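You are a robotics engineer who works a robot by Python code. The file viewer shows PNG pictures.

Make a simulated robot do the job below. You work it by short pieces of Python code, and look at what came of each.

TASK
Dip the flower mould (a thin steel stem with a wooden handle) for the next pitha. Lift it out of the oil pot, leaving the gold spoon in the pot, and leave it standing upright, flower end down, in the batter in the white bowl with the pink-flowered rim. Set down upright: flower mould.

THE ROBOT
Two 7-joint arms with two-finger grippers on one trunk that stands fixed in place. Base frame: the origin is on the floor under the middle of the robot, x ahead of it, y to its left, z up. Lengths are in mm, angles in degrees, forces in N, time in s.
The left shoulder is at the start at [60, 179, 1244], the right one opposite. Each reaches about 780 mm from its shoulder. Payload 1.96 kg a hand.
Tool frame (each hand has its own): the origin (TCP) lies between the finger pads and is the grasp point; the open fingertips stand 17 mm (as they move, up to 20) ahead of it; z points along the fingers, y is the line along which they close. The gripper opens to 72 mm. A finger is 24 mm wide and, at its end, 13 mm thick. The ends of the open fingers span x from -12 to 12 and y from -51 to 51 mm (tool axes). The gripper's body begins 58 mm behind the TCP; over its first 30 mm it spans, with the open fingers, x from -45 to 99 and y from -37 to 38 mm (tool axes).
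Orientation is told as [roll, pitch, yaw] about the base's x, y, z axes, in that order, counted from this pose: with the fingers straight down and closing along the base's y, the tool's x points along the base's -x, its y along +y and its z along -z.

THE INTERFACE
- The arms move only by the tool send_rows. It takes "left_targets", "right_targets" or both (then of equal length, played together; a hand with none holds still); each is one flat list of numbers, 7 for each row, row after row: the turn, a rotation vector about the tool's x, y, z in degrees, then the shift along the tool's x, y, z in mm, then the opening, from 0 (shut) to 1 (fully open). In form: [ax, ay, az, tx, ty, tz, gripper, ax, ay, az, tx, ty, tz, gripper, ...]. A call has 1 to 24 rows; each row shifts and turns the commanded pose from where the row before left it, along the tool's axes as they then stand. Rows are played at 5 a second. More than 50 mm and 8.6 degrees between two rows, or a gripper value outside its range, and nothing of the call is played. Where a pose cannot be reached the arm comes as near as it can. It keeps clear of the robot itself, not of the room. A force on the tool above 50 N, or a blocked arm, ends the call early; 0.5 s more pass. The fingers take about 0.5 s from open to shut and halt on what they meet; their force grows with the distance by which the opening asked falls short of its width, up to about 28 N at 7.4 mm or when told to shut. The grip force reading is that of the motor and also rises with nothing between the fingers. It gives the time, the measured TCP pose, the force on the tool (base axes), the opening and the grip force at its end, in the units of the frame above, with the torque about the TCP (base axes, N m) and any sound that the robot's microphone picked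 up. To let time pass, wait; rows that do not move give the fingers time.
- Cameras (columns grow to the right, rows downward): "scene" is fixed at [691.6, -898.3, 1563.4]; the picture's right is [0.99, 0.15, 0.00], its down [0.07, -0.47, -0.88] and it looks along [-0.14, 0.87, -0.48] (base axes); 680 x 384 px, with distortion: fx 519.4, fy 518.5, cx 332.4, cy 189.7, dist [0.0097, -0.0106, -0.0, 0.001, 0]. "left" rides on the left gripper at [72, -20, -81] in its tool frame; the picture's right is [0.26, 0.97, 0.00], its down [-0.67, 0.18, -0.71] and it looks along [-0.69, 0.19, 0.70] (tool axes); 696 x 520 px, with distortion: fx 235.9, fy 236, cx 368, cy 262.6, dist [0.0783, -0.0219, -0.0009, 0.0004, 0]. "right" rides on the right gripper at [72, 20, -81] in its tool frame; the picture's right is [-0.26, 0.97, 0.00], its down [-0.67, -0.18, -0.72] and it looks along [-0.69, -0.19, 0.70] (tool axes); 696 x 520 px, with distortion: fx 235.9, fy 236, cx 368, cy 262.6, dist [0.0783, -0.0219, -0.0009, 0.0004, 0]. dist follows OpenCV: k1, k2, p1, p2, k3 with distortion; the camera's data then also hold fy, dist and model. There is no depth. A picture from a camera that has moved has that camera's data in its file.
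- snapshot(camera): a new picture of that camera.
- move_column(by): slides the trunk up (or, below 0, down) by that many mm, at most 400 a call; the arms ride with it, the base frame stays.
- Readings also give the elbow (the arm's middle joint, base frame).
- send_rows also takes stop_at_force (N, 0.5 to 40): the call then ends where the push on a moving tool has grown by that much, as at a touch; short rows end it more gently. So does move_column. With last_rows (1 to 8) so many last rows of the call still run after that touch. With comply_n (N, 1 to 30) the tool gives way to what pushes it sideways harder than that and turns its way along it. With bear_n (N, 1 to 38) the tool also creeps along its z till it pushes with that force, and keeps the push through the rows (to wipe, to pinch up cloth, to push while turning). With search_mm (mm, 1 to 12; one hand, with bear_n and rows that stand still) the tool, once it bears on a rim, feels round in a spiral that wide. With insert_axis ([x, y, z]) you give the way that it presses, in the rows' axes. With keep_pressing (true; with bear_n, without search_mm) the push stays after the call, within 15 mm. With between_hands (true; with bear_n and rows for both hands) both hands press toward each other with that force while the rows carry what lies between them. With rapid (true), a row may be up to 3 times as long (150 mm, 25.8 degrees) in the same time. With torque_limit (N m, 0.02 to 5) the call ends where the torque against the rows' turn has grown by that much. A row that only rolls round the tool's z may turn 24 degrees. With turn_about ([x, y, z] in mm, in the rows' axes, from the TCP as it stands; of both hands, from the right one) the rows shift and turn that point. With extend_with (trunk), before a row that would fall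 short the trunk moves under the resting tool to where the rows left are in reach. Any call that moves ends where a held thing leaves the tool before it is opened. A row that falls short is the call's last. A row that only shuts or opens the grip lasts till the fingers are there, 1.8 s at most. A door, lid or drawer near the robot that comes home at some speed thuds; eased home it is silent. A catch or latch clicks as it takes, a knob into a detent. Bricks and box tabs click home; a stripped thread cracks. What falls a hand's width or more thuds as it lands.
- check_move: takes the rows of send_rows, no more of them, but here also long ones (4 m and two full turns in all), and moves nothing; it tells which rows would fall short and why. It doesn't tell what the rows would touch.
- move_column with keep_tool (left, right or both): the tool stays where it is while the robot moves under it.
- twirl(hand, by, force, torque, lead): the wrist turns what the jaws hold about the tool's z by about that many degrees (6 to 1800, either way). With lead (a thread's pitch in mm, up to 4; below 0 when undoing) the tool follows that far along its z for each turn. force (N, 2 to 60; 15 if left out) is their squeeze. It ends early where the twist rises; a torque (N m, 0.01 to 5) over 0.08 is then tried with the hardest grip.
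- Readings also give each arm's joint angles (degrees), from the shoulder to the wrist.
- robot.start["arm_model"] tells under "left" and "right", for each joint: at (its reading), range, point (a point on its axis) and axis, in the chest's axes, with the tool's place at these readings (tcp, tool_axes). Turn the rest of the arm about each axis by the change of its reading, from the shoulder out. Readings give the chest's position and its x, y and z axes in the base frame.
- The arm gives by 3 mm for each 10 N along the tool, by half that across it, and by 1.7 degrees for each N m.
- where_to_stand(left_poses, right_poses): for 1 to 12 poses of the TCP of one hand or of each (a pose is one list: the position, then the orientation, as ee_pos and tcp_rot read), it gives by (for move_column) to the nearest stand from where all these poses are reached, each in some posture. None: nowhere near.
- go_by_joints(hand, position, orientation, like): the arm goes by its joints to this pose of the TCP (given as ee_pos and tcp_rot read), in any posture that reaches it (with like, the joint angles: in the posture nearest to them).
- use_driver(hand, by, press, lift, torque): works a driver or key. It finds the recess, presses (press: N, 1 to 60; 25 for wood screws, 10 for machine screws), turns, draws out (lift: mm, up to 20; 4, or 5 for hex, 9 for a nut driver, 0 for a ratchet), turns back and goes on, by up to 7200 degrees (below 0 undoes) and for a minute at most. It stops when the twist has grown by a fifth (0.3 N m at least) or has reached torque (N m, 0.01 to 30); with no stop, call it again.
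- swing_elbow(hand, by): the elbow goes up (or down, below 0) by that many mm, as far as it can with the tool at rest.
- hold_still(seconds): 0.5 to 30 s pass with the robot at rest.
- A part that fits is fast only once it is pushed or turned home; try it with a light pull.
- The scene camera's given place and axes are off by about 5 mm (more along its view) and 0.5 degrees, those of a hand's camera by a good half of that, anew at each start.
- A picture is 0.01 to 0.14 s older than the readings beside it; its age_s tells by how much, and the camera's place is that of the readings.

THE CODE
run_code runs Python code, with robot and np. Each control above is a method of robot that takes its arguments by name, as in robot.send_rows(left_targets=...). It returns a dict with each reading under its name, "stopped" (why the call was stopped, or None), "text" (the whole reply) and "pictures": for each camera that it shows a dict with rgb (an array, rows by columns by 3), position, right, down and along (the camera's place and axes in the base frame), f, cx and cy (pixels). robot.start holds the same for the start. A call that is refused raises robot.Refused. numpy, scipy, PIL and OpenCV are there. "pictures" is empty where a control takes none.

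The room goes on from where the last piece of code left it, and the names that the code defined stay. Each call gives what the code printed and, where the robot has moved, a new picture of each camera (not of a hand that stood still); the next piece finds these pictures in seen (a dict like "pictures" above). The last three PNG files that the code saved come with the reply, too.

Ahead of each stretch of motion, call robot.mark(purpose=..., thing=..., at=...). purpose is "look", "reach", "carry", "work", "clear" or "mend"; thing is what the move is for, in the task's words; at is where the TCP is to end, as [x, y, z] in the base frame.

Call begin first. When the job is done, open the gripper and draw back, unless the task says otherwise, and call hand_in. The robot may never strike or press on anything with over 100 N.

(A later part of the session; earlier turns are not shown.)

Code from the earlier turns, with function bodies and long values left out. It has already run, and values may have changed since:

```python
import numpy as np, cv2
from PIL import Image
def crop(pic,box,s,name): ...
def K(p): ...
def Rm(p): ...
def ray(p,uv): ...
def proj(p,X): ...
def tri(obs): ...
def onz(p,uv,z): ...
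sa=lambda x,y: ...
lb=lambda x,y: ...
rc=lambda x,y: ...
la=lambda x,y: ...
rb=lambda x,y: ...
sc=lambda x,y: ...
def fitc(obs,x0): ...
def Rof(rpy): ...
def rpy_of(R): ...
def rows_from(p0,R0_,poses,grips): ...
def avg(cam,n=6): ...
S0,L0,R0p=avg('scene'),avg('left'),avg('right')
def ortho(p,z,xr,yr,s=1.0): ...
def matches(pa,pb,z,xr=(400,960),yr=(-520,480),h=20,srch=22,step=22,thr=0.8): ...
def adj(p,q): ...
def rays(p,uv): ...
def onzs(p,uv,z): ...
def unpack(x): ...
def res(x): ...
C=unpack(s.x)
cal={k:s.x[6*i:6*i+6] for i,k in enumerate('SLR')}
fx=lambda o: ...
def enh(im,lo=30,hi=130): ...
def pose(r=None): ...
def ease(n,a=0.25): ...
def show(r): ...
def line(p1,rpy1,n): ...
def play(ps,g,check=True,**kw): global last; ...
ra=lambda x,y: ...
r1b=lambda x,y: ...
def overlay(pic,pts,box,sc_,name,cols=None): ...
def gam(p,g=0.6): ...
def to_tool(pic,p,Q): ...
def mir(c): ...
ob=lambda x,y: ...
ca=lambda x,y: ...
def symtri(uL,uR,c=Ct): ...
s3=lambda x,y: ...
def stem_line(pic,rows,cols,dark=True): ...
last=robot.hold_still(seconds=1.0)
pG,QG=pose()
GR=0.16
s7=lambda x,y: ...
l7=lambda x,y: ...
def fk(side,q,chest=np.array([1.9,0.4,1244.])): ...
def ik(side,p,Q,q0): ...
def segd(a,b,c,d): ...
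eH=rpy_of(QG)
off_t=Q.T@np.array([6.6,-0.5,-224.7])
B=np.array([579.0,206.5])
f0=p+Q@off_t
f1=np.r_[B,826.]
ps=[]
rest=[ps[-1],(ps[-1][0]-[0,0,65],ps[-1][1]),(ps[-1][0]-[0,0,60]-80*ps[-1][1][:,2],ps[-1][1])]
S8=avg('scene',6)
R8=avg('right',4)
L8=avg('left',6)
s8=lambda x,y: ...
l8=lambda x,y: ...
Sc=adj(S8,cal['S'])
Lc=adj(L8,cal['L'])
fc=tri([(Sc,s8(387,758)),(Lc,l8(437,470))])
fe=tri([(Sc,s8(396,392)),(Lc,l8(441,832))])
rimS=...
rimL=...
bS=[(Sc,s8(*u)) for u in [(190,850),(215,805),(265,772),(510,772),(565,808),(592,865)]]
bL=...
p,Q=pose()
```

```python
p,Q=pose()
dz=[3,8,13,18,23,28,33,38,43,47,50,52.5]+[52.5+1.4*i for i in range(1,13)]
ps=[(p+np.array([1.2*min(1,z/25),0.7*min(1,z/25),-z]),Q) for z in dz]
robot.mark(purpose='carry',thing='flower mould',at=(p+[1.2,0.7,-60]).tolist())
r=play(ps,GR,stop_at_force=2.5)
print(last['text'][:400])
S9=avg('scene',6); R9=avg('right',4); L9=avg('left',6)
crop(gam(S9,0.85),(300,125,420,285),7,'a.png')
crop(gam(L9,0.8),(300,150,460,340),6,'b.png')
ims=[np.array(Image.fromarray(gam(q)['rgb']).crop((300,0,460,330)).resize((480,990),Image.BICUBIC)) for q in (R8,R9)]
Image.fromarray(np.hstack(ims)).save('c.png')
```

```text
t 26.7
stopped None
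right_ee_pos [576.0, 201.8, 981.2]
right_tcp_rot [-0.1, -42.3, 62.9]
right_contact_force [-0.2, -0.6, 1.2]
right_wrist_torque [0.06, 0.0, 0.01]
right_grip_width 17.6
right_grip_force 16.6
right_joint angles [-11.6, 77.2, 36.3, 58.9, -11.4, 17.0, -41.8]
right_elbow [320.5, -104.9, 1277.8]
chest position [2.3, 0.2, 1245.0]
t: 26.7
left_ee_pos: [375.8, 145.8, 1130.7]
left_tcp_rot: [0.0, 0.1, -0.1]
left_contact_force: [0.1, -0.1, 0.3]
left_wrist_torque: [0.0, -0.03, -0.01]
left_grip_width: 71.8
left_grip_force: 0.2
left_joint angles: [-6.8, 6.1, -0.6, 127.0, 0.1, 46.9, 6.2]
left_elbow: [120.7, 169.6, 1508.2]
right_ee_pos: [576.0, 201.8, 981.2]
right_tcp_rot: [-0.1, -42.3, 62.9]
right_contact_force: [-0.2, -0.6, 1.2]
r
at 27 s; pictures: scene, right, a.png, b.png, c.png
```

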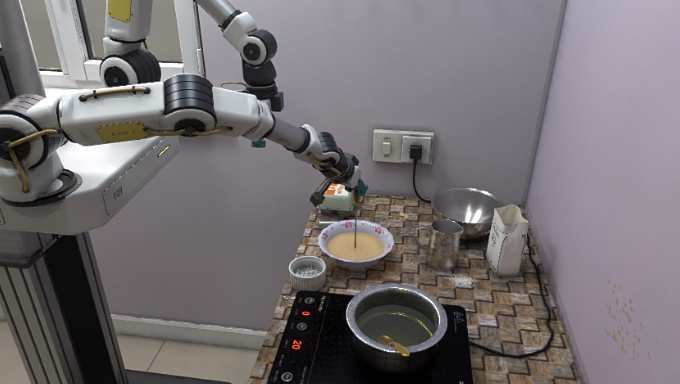

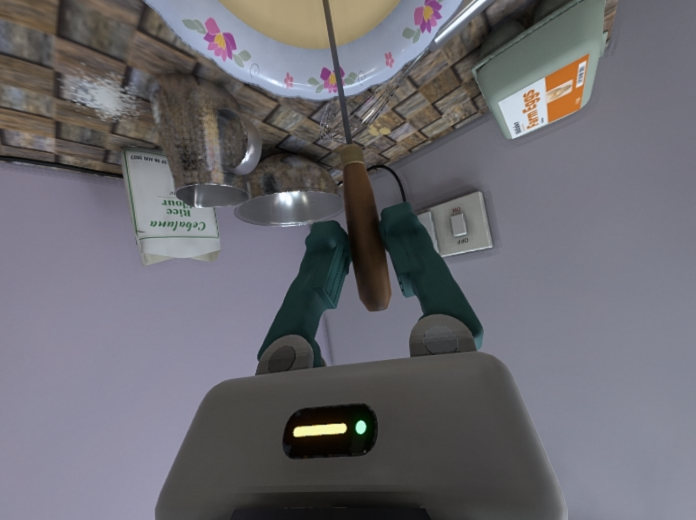

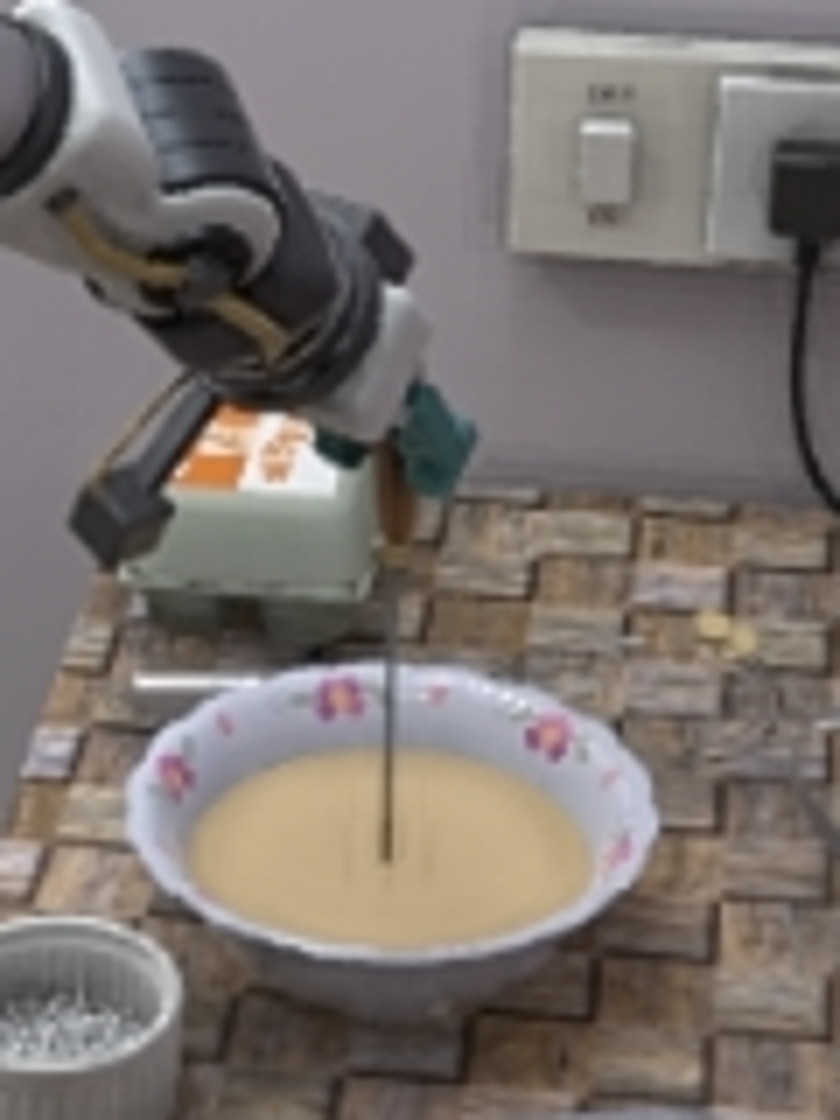

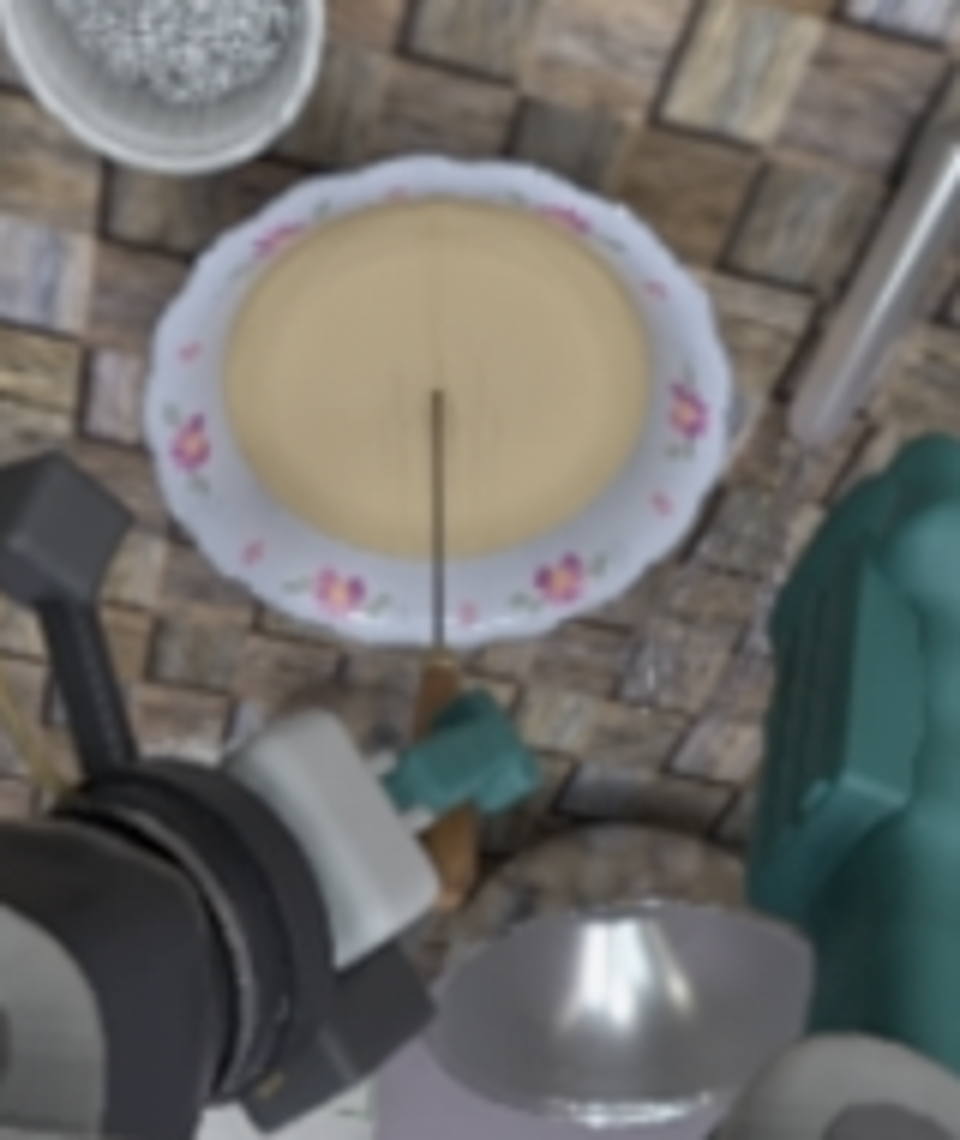

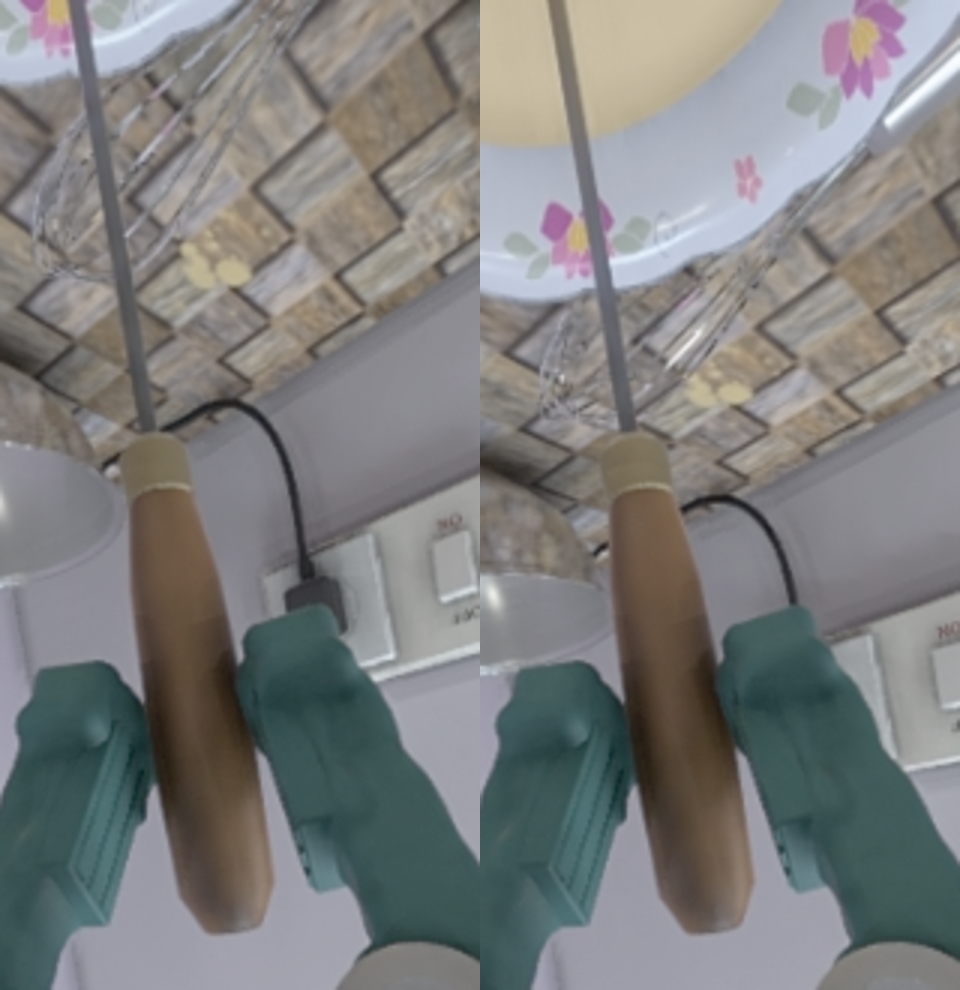

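```python
last=robot.hold_still(seconds=1.0); show(last)
# counter height once more, now with the right camera close to it
R9c=adj(R9,cal['R']); R8c=adj(R8,cal['R'])
for nm,a,b in (('R9-L',R9c,C['L']),('R8-L',R8c,C['L']),('R9-S',R9c,C['S'])):
    m=matches(a,b,756,xr=(640,960),yr=(20,470),thr=0.75)
    zs=[tri([(a,x[0]),(b,x[1])]) for x in m]; zs=[z[0][2] for z in zs if max(z[1])<3]
    print(nm,len(zs),np.round(np.percentile(zs,[20,50,80]),1) if zs else None)
```

```text
t 27.7
stopped None
right_ee_pos [576.1, 201.7, 981.2]
right_tcp_rot [0.0, -42.3, 62.9]
right_contact_force [-0.5, 0.0, 1.2]
right_wrist_torque [0.06, 0.01, 0.01]
right_grip_width 17.6
right_grip_force 16.7
right_joint angles [-11.6, 77.2, 36.3, 58.9, -11.4, 17.0, -41.8]
right_elbow [320.5, -104.9, 1277.8]
chest position [2.2, 0.1, 1245.0]
R9-L 40 [770.8 782.6 792.7]
R8-L 32 [765.5 767.  793.8]
R9-S 22 [758.1 758.3 758.5]
at 28 s; pictures: scene
```

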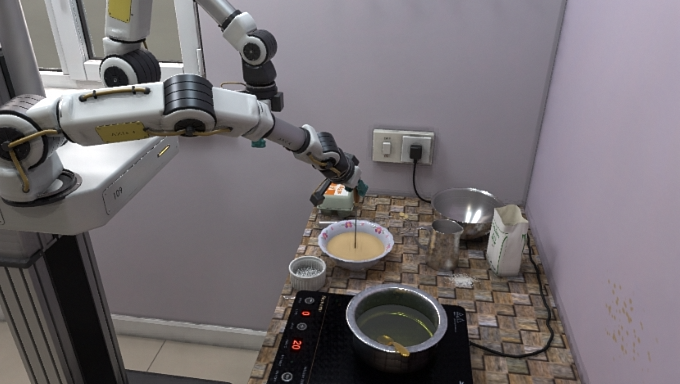

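```python
p,Q=pose()
robot.mark(purpose='clear',thing='flower mould',at=p.tolist())
rows=[]
for g in (0.23,0.34,0.65): rows+=[0,0,0,0,0,0,g]
last=robot.send_rows(right_targets=rows); show(last)
S10=avg('scene',4); R10=avg('right',4); L10=avg('left',4)
ims=[np.array(Image.fromarray(gam(q)['rgb']).crop((300,0,460,330)).resize((480,990),Image.BICUBIC)) for q in (R9,R10)]
Image.fromarray(np.hstack(ims)).save('c.png')
crop(gam(S10,0.85),(300,125,420,285),7,'a.png')
```

```text
t 28.8
stopped None
right_ee_pos [576.9, 200.8, 982.3]
right_tcp_rot [0.2, -42.3, 62.7]
right_contact_force [-0.6, 0.1, -1.0]
right_wrist_torque [-0.01, -0.02, 0.03]
right_grip_width 46.7
right_grip_force 0.2
right_joint angles [-11.8, 77.4, 36.3, 58.4, -11.4, 17.4, -41.7]
right_elbow [320.1, -104.9, 1276.0]
chest position [2.5, 0.1, 1245.0]
at 29 s; pictures: scene, right, c.png, a.png
```

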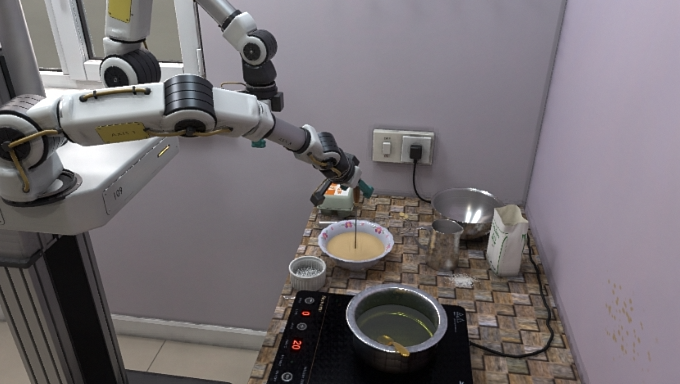

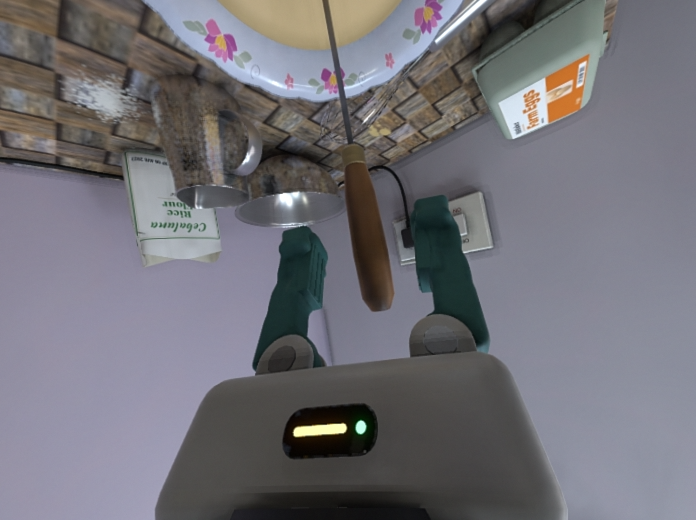

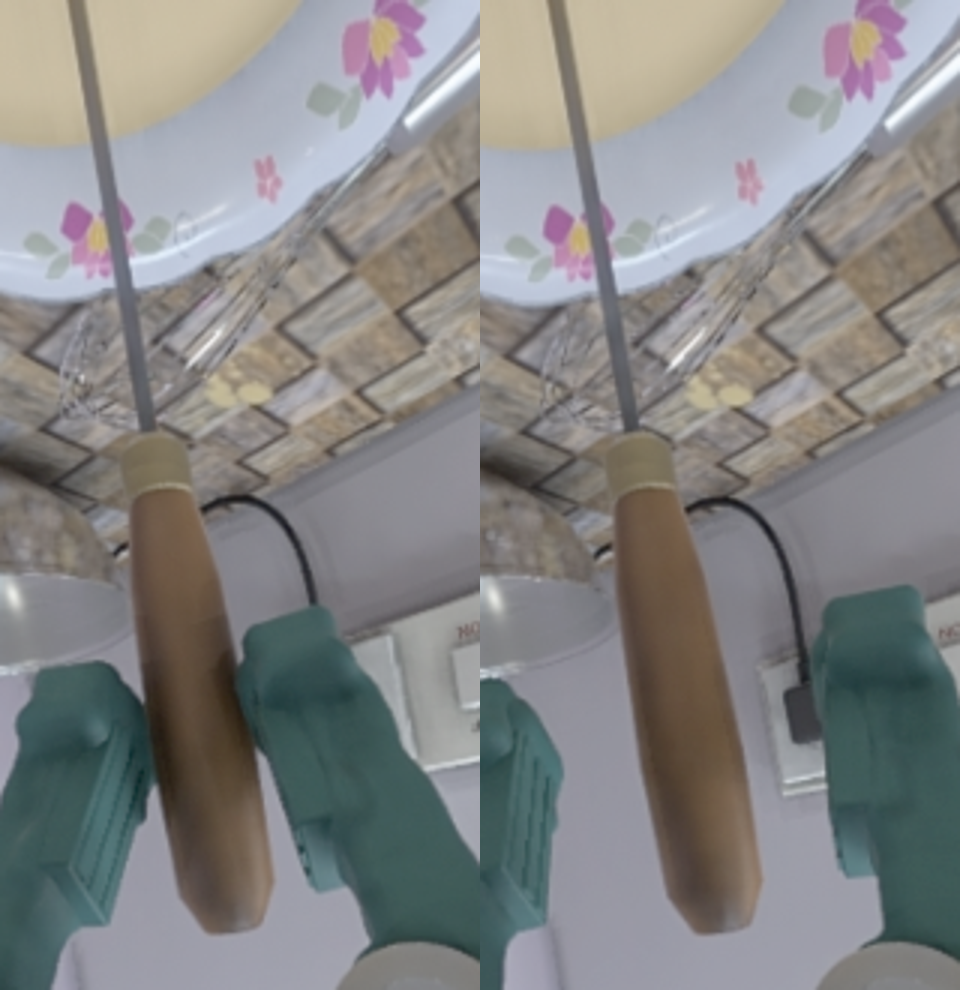

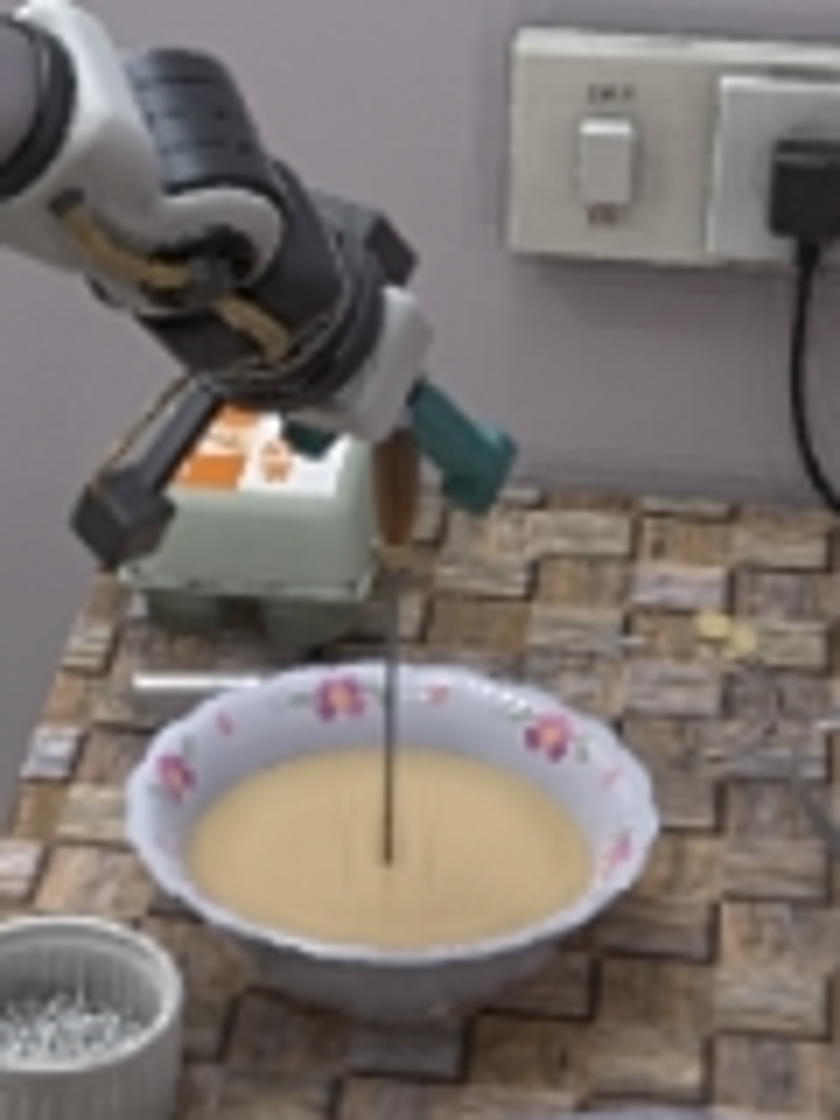

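```python
p,Q=pose(); E=p-140*Q[:,2]
robot.mark(purpose='clear',thing='flower mould',at=E.tolist())
us=ease(7)
r=play([(p+(E-p)*u,Q) for u in us],[0.75,0.9,1,1,1,1,1])
S11=avg('scene',6); R11=avg('right',4); L11=avg('left',6)
crop(gam(S11,0.85),(300,125,420,285),7,'a.png')
crop(gam(L11,0.8),(300,150,460,340),6,'b.png')
d=np.abs(S11['rgb'].astype(int)-S0['rgb']).sum(2)
a=np.array(Image.fromarray(S11['rgb']).crop((240,110,600,384)).resize((900,685),Image.BICUBIC))
b=np.array(Image.fromarray(np.clip(d*2,0,255).astype(np.uint8)).convert('RGB').crop((240,110,600,384)).resize((900,685),Image.BICUBIC))
Image.fromarray(np.hstack([a,b])).save('c.png')
```

```text
t 30.7
stopped None
right_ee_pos [534.9, 117.6, 1084.0]
right_tcp_rot [0.0, -42.2, 63.2]
right_contact_force [1.4, 0.0, 0.6]
right_wrist_torque [-0.01, -0.02, -0.03]
right_grip_width 71.9
right_grip_force 0.3
right_joint angles [8.7, 52.3, 44.2, 92.3, -9.1, 14.4, -42.3]
right_elbow [291.1, -190.1, 1389.7]
chest position [2.4, -0.2, 1245.0]
at 31 s; pictures: scene, right, a.png, b.png, c.png
```

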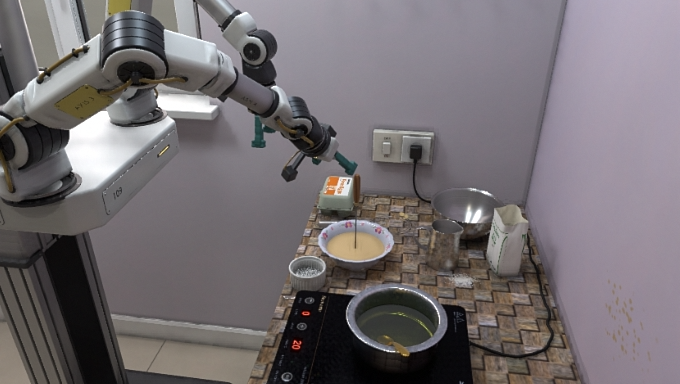

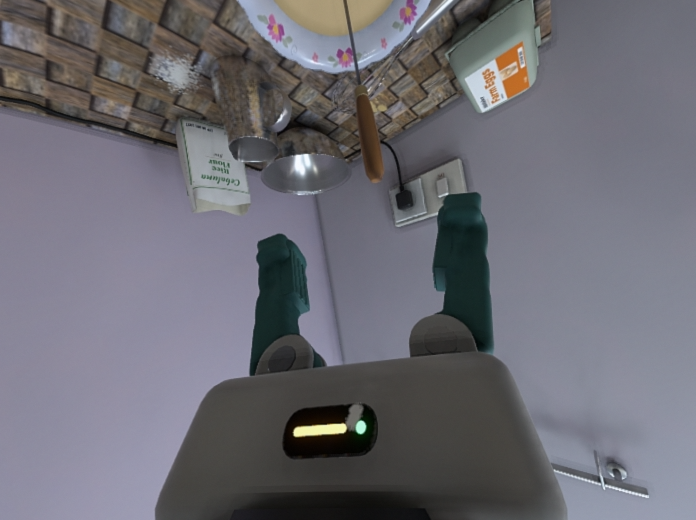

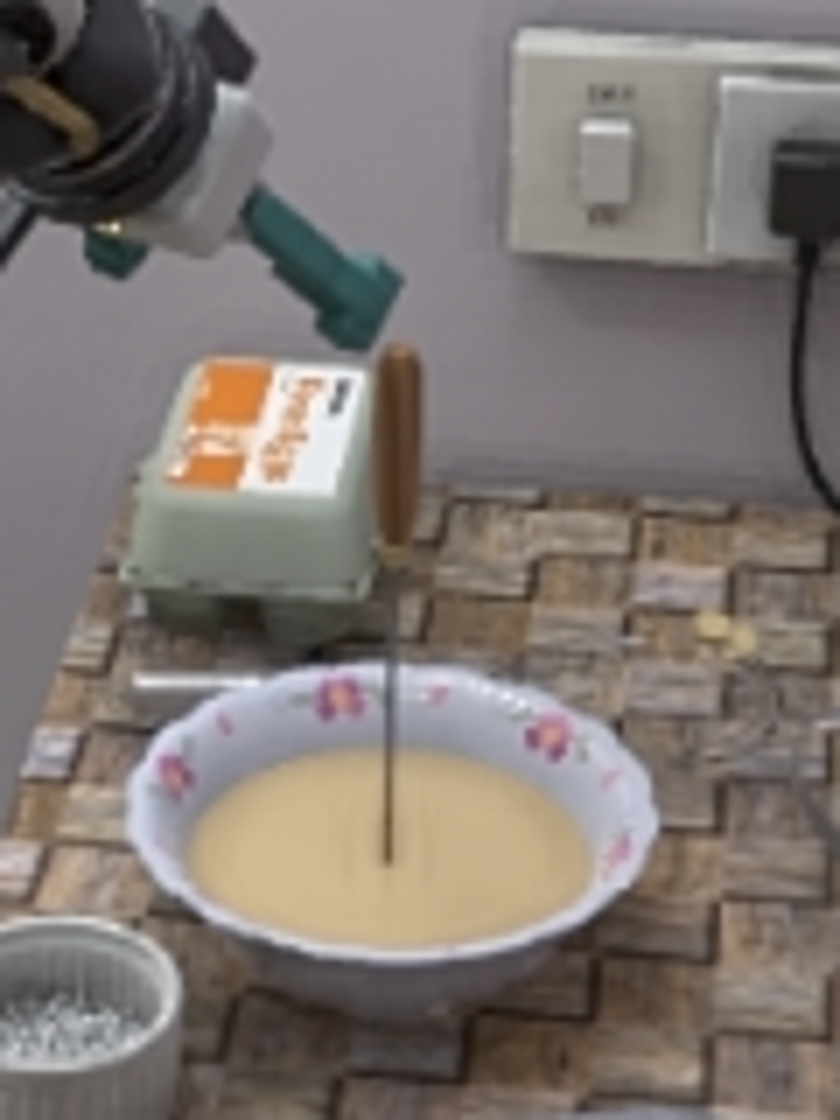

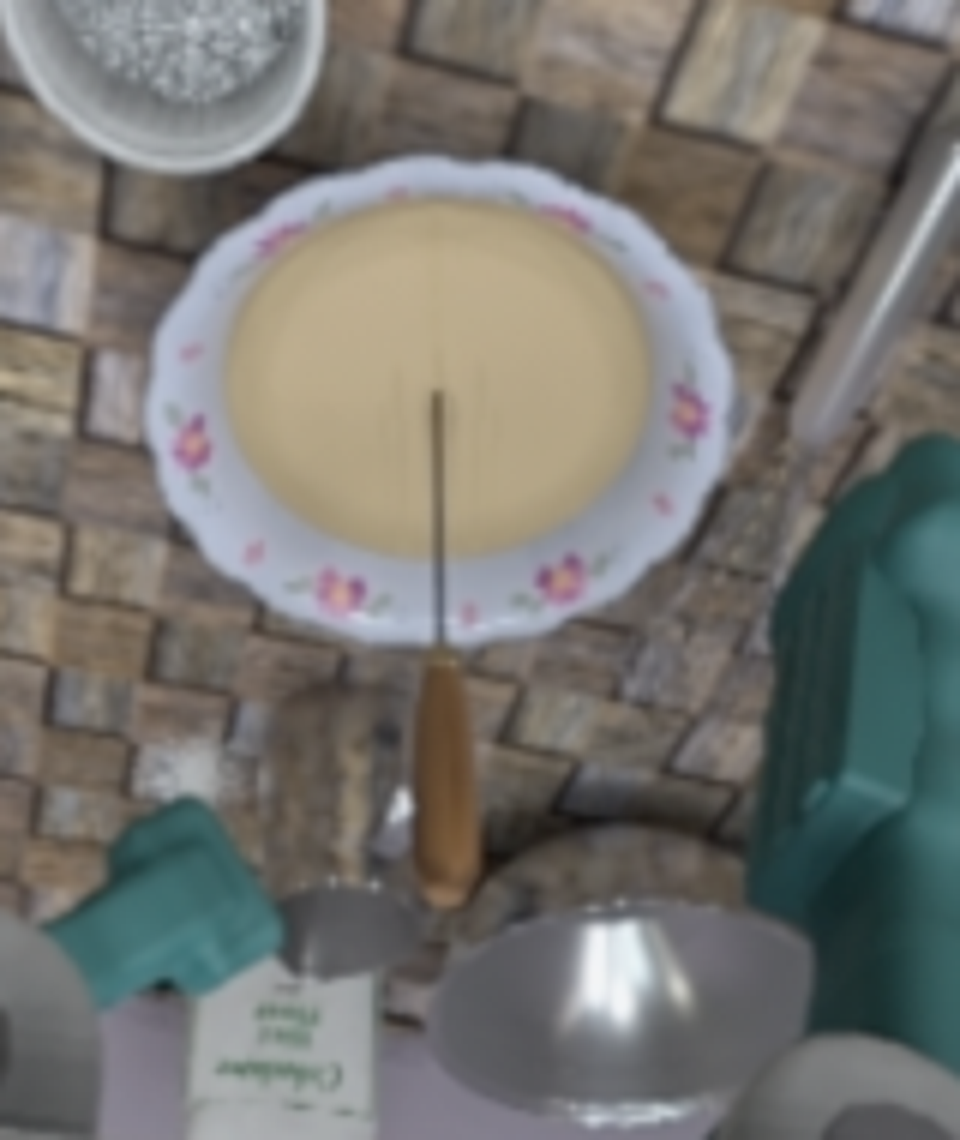

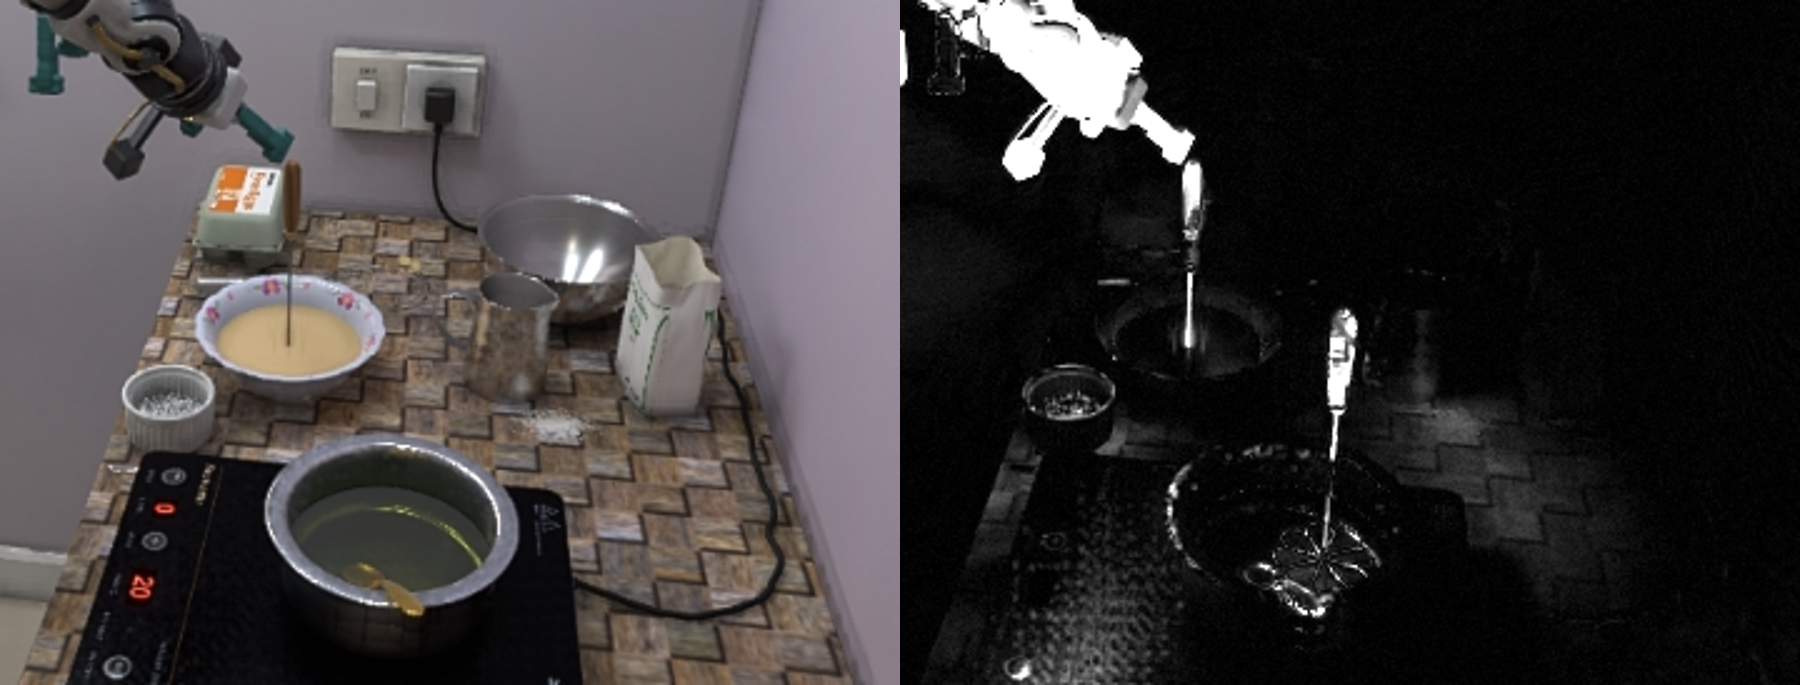

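```python
Sc=adj(S11,cal['S']); Lc=adj(L11,cal['L'])
a=tri([(Sc,s8(388,862)),(Lc,l8(437,392))]); b=tri([(Sc,s8(400,349)),(Lc,l8(447,895))]); print(a,b)
v=b[0]-a[0]; print('lean',np.degrees(np.arctan2(np.hypot(*v[:2]),v[2])).round(2),'hand to handle top',np.linalg.norm(pose()[0]-b[0]).round())
```

```text
(array([578.9, 206.6, 793.5]), [0.7, 0.7]) (array([ 579.8,  207.7, 1005.9]), [1.7, 1.7])
lean 0.38 hand to handle top 127.0
at 31 s; pictures: none, as the robot has not moved
```

Request:
hand_in()

```text
Handed in.
```

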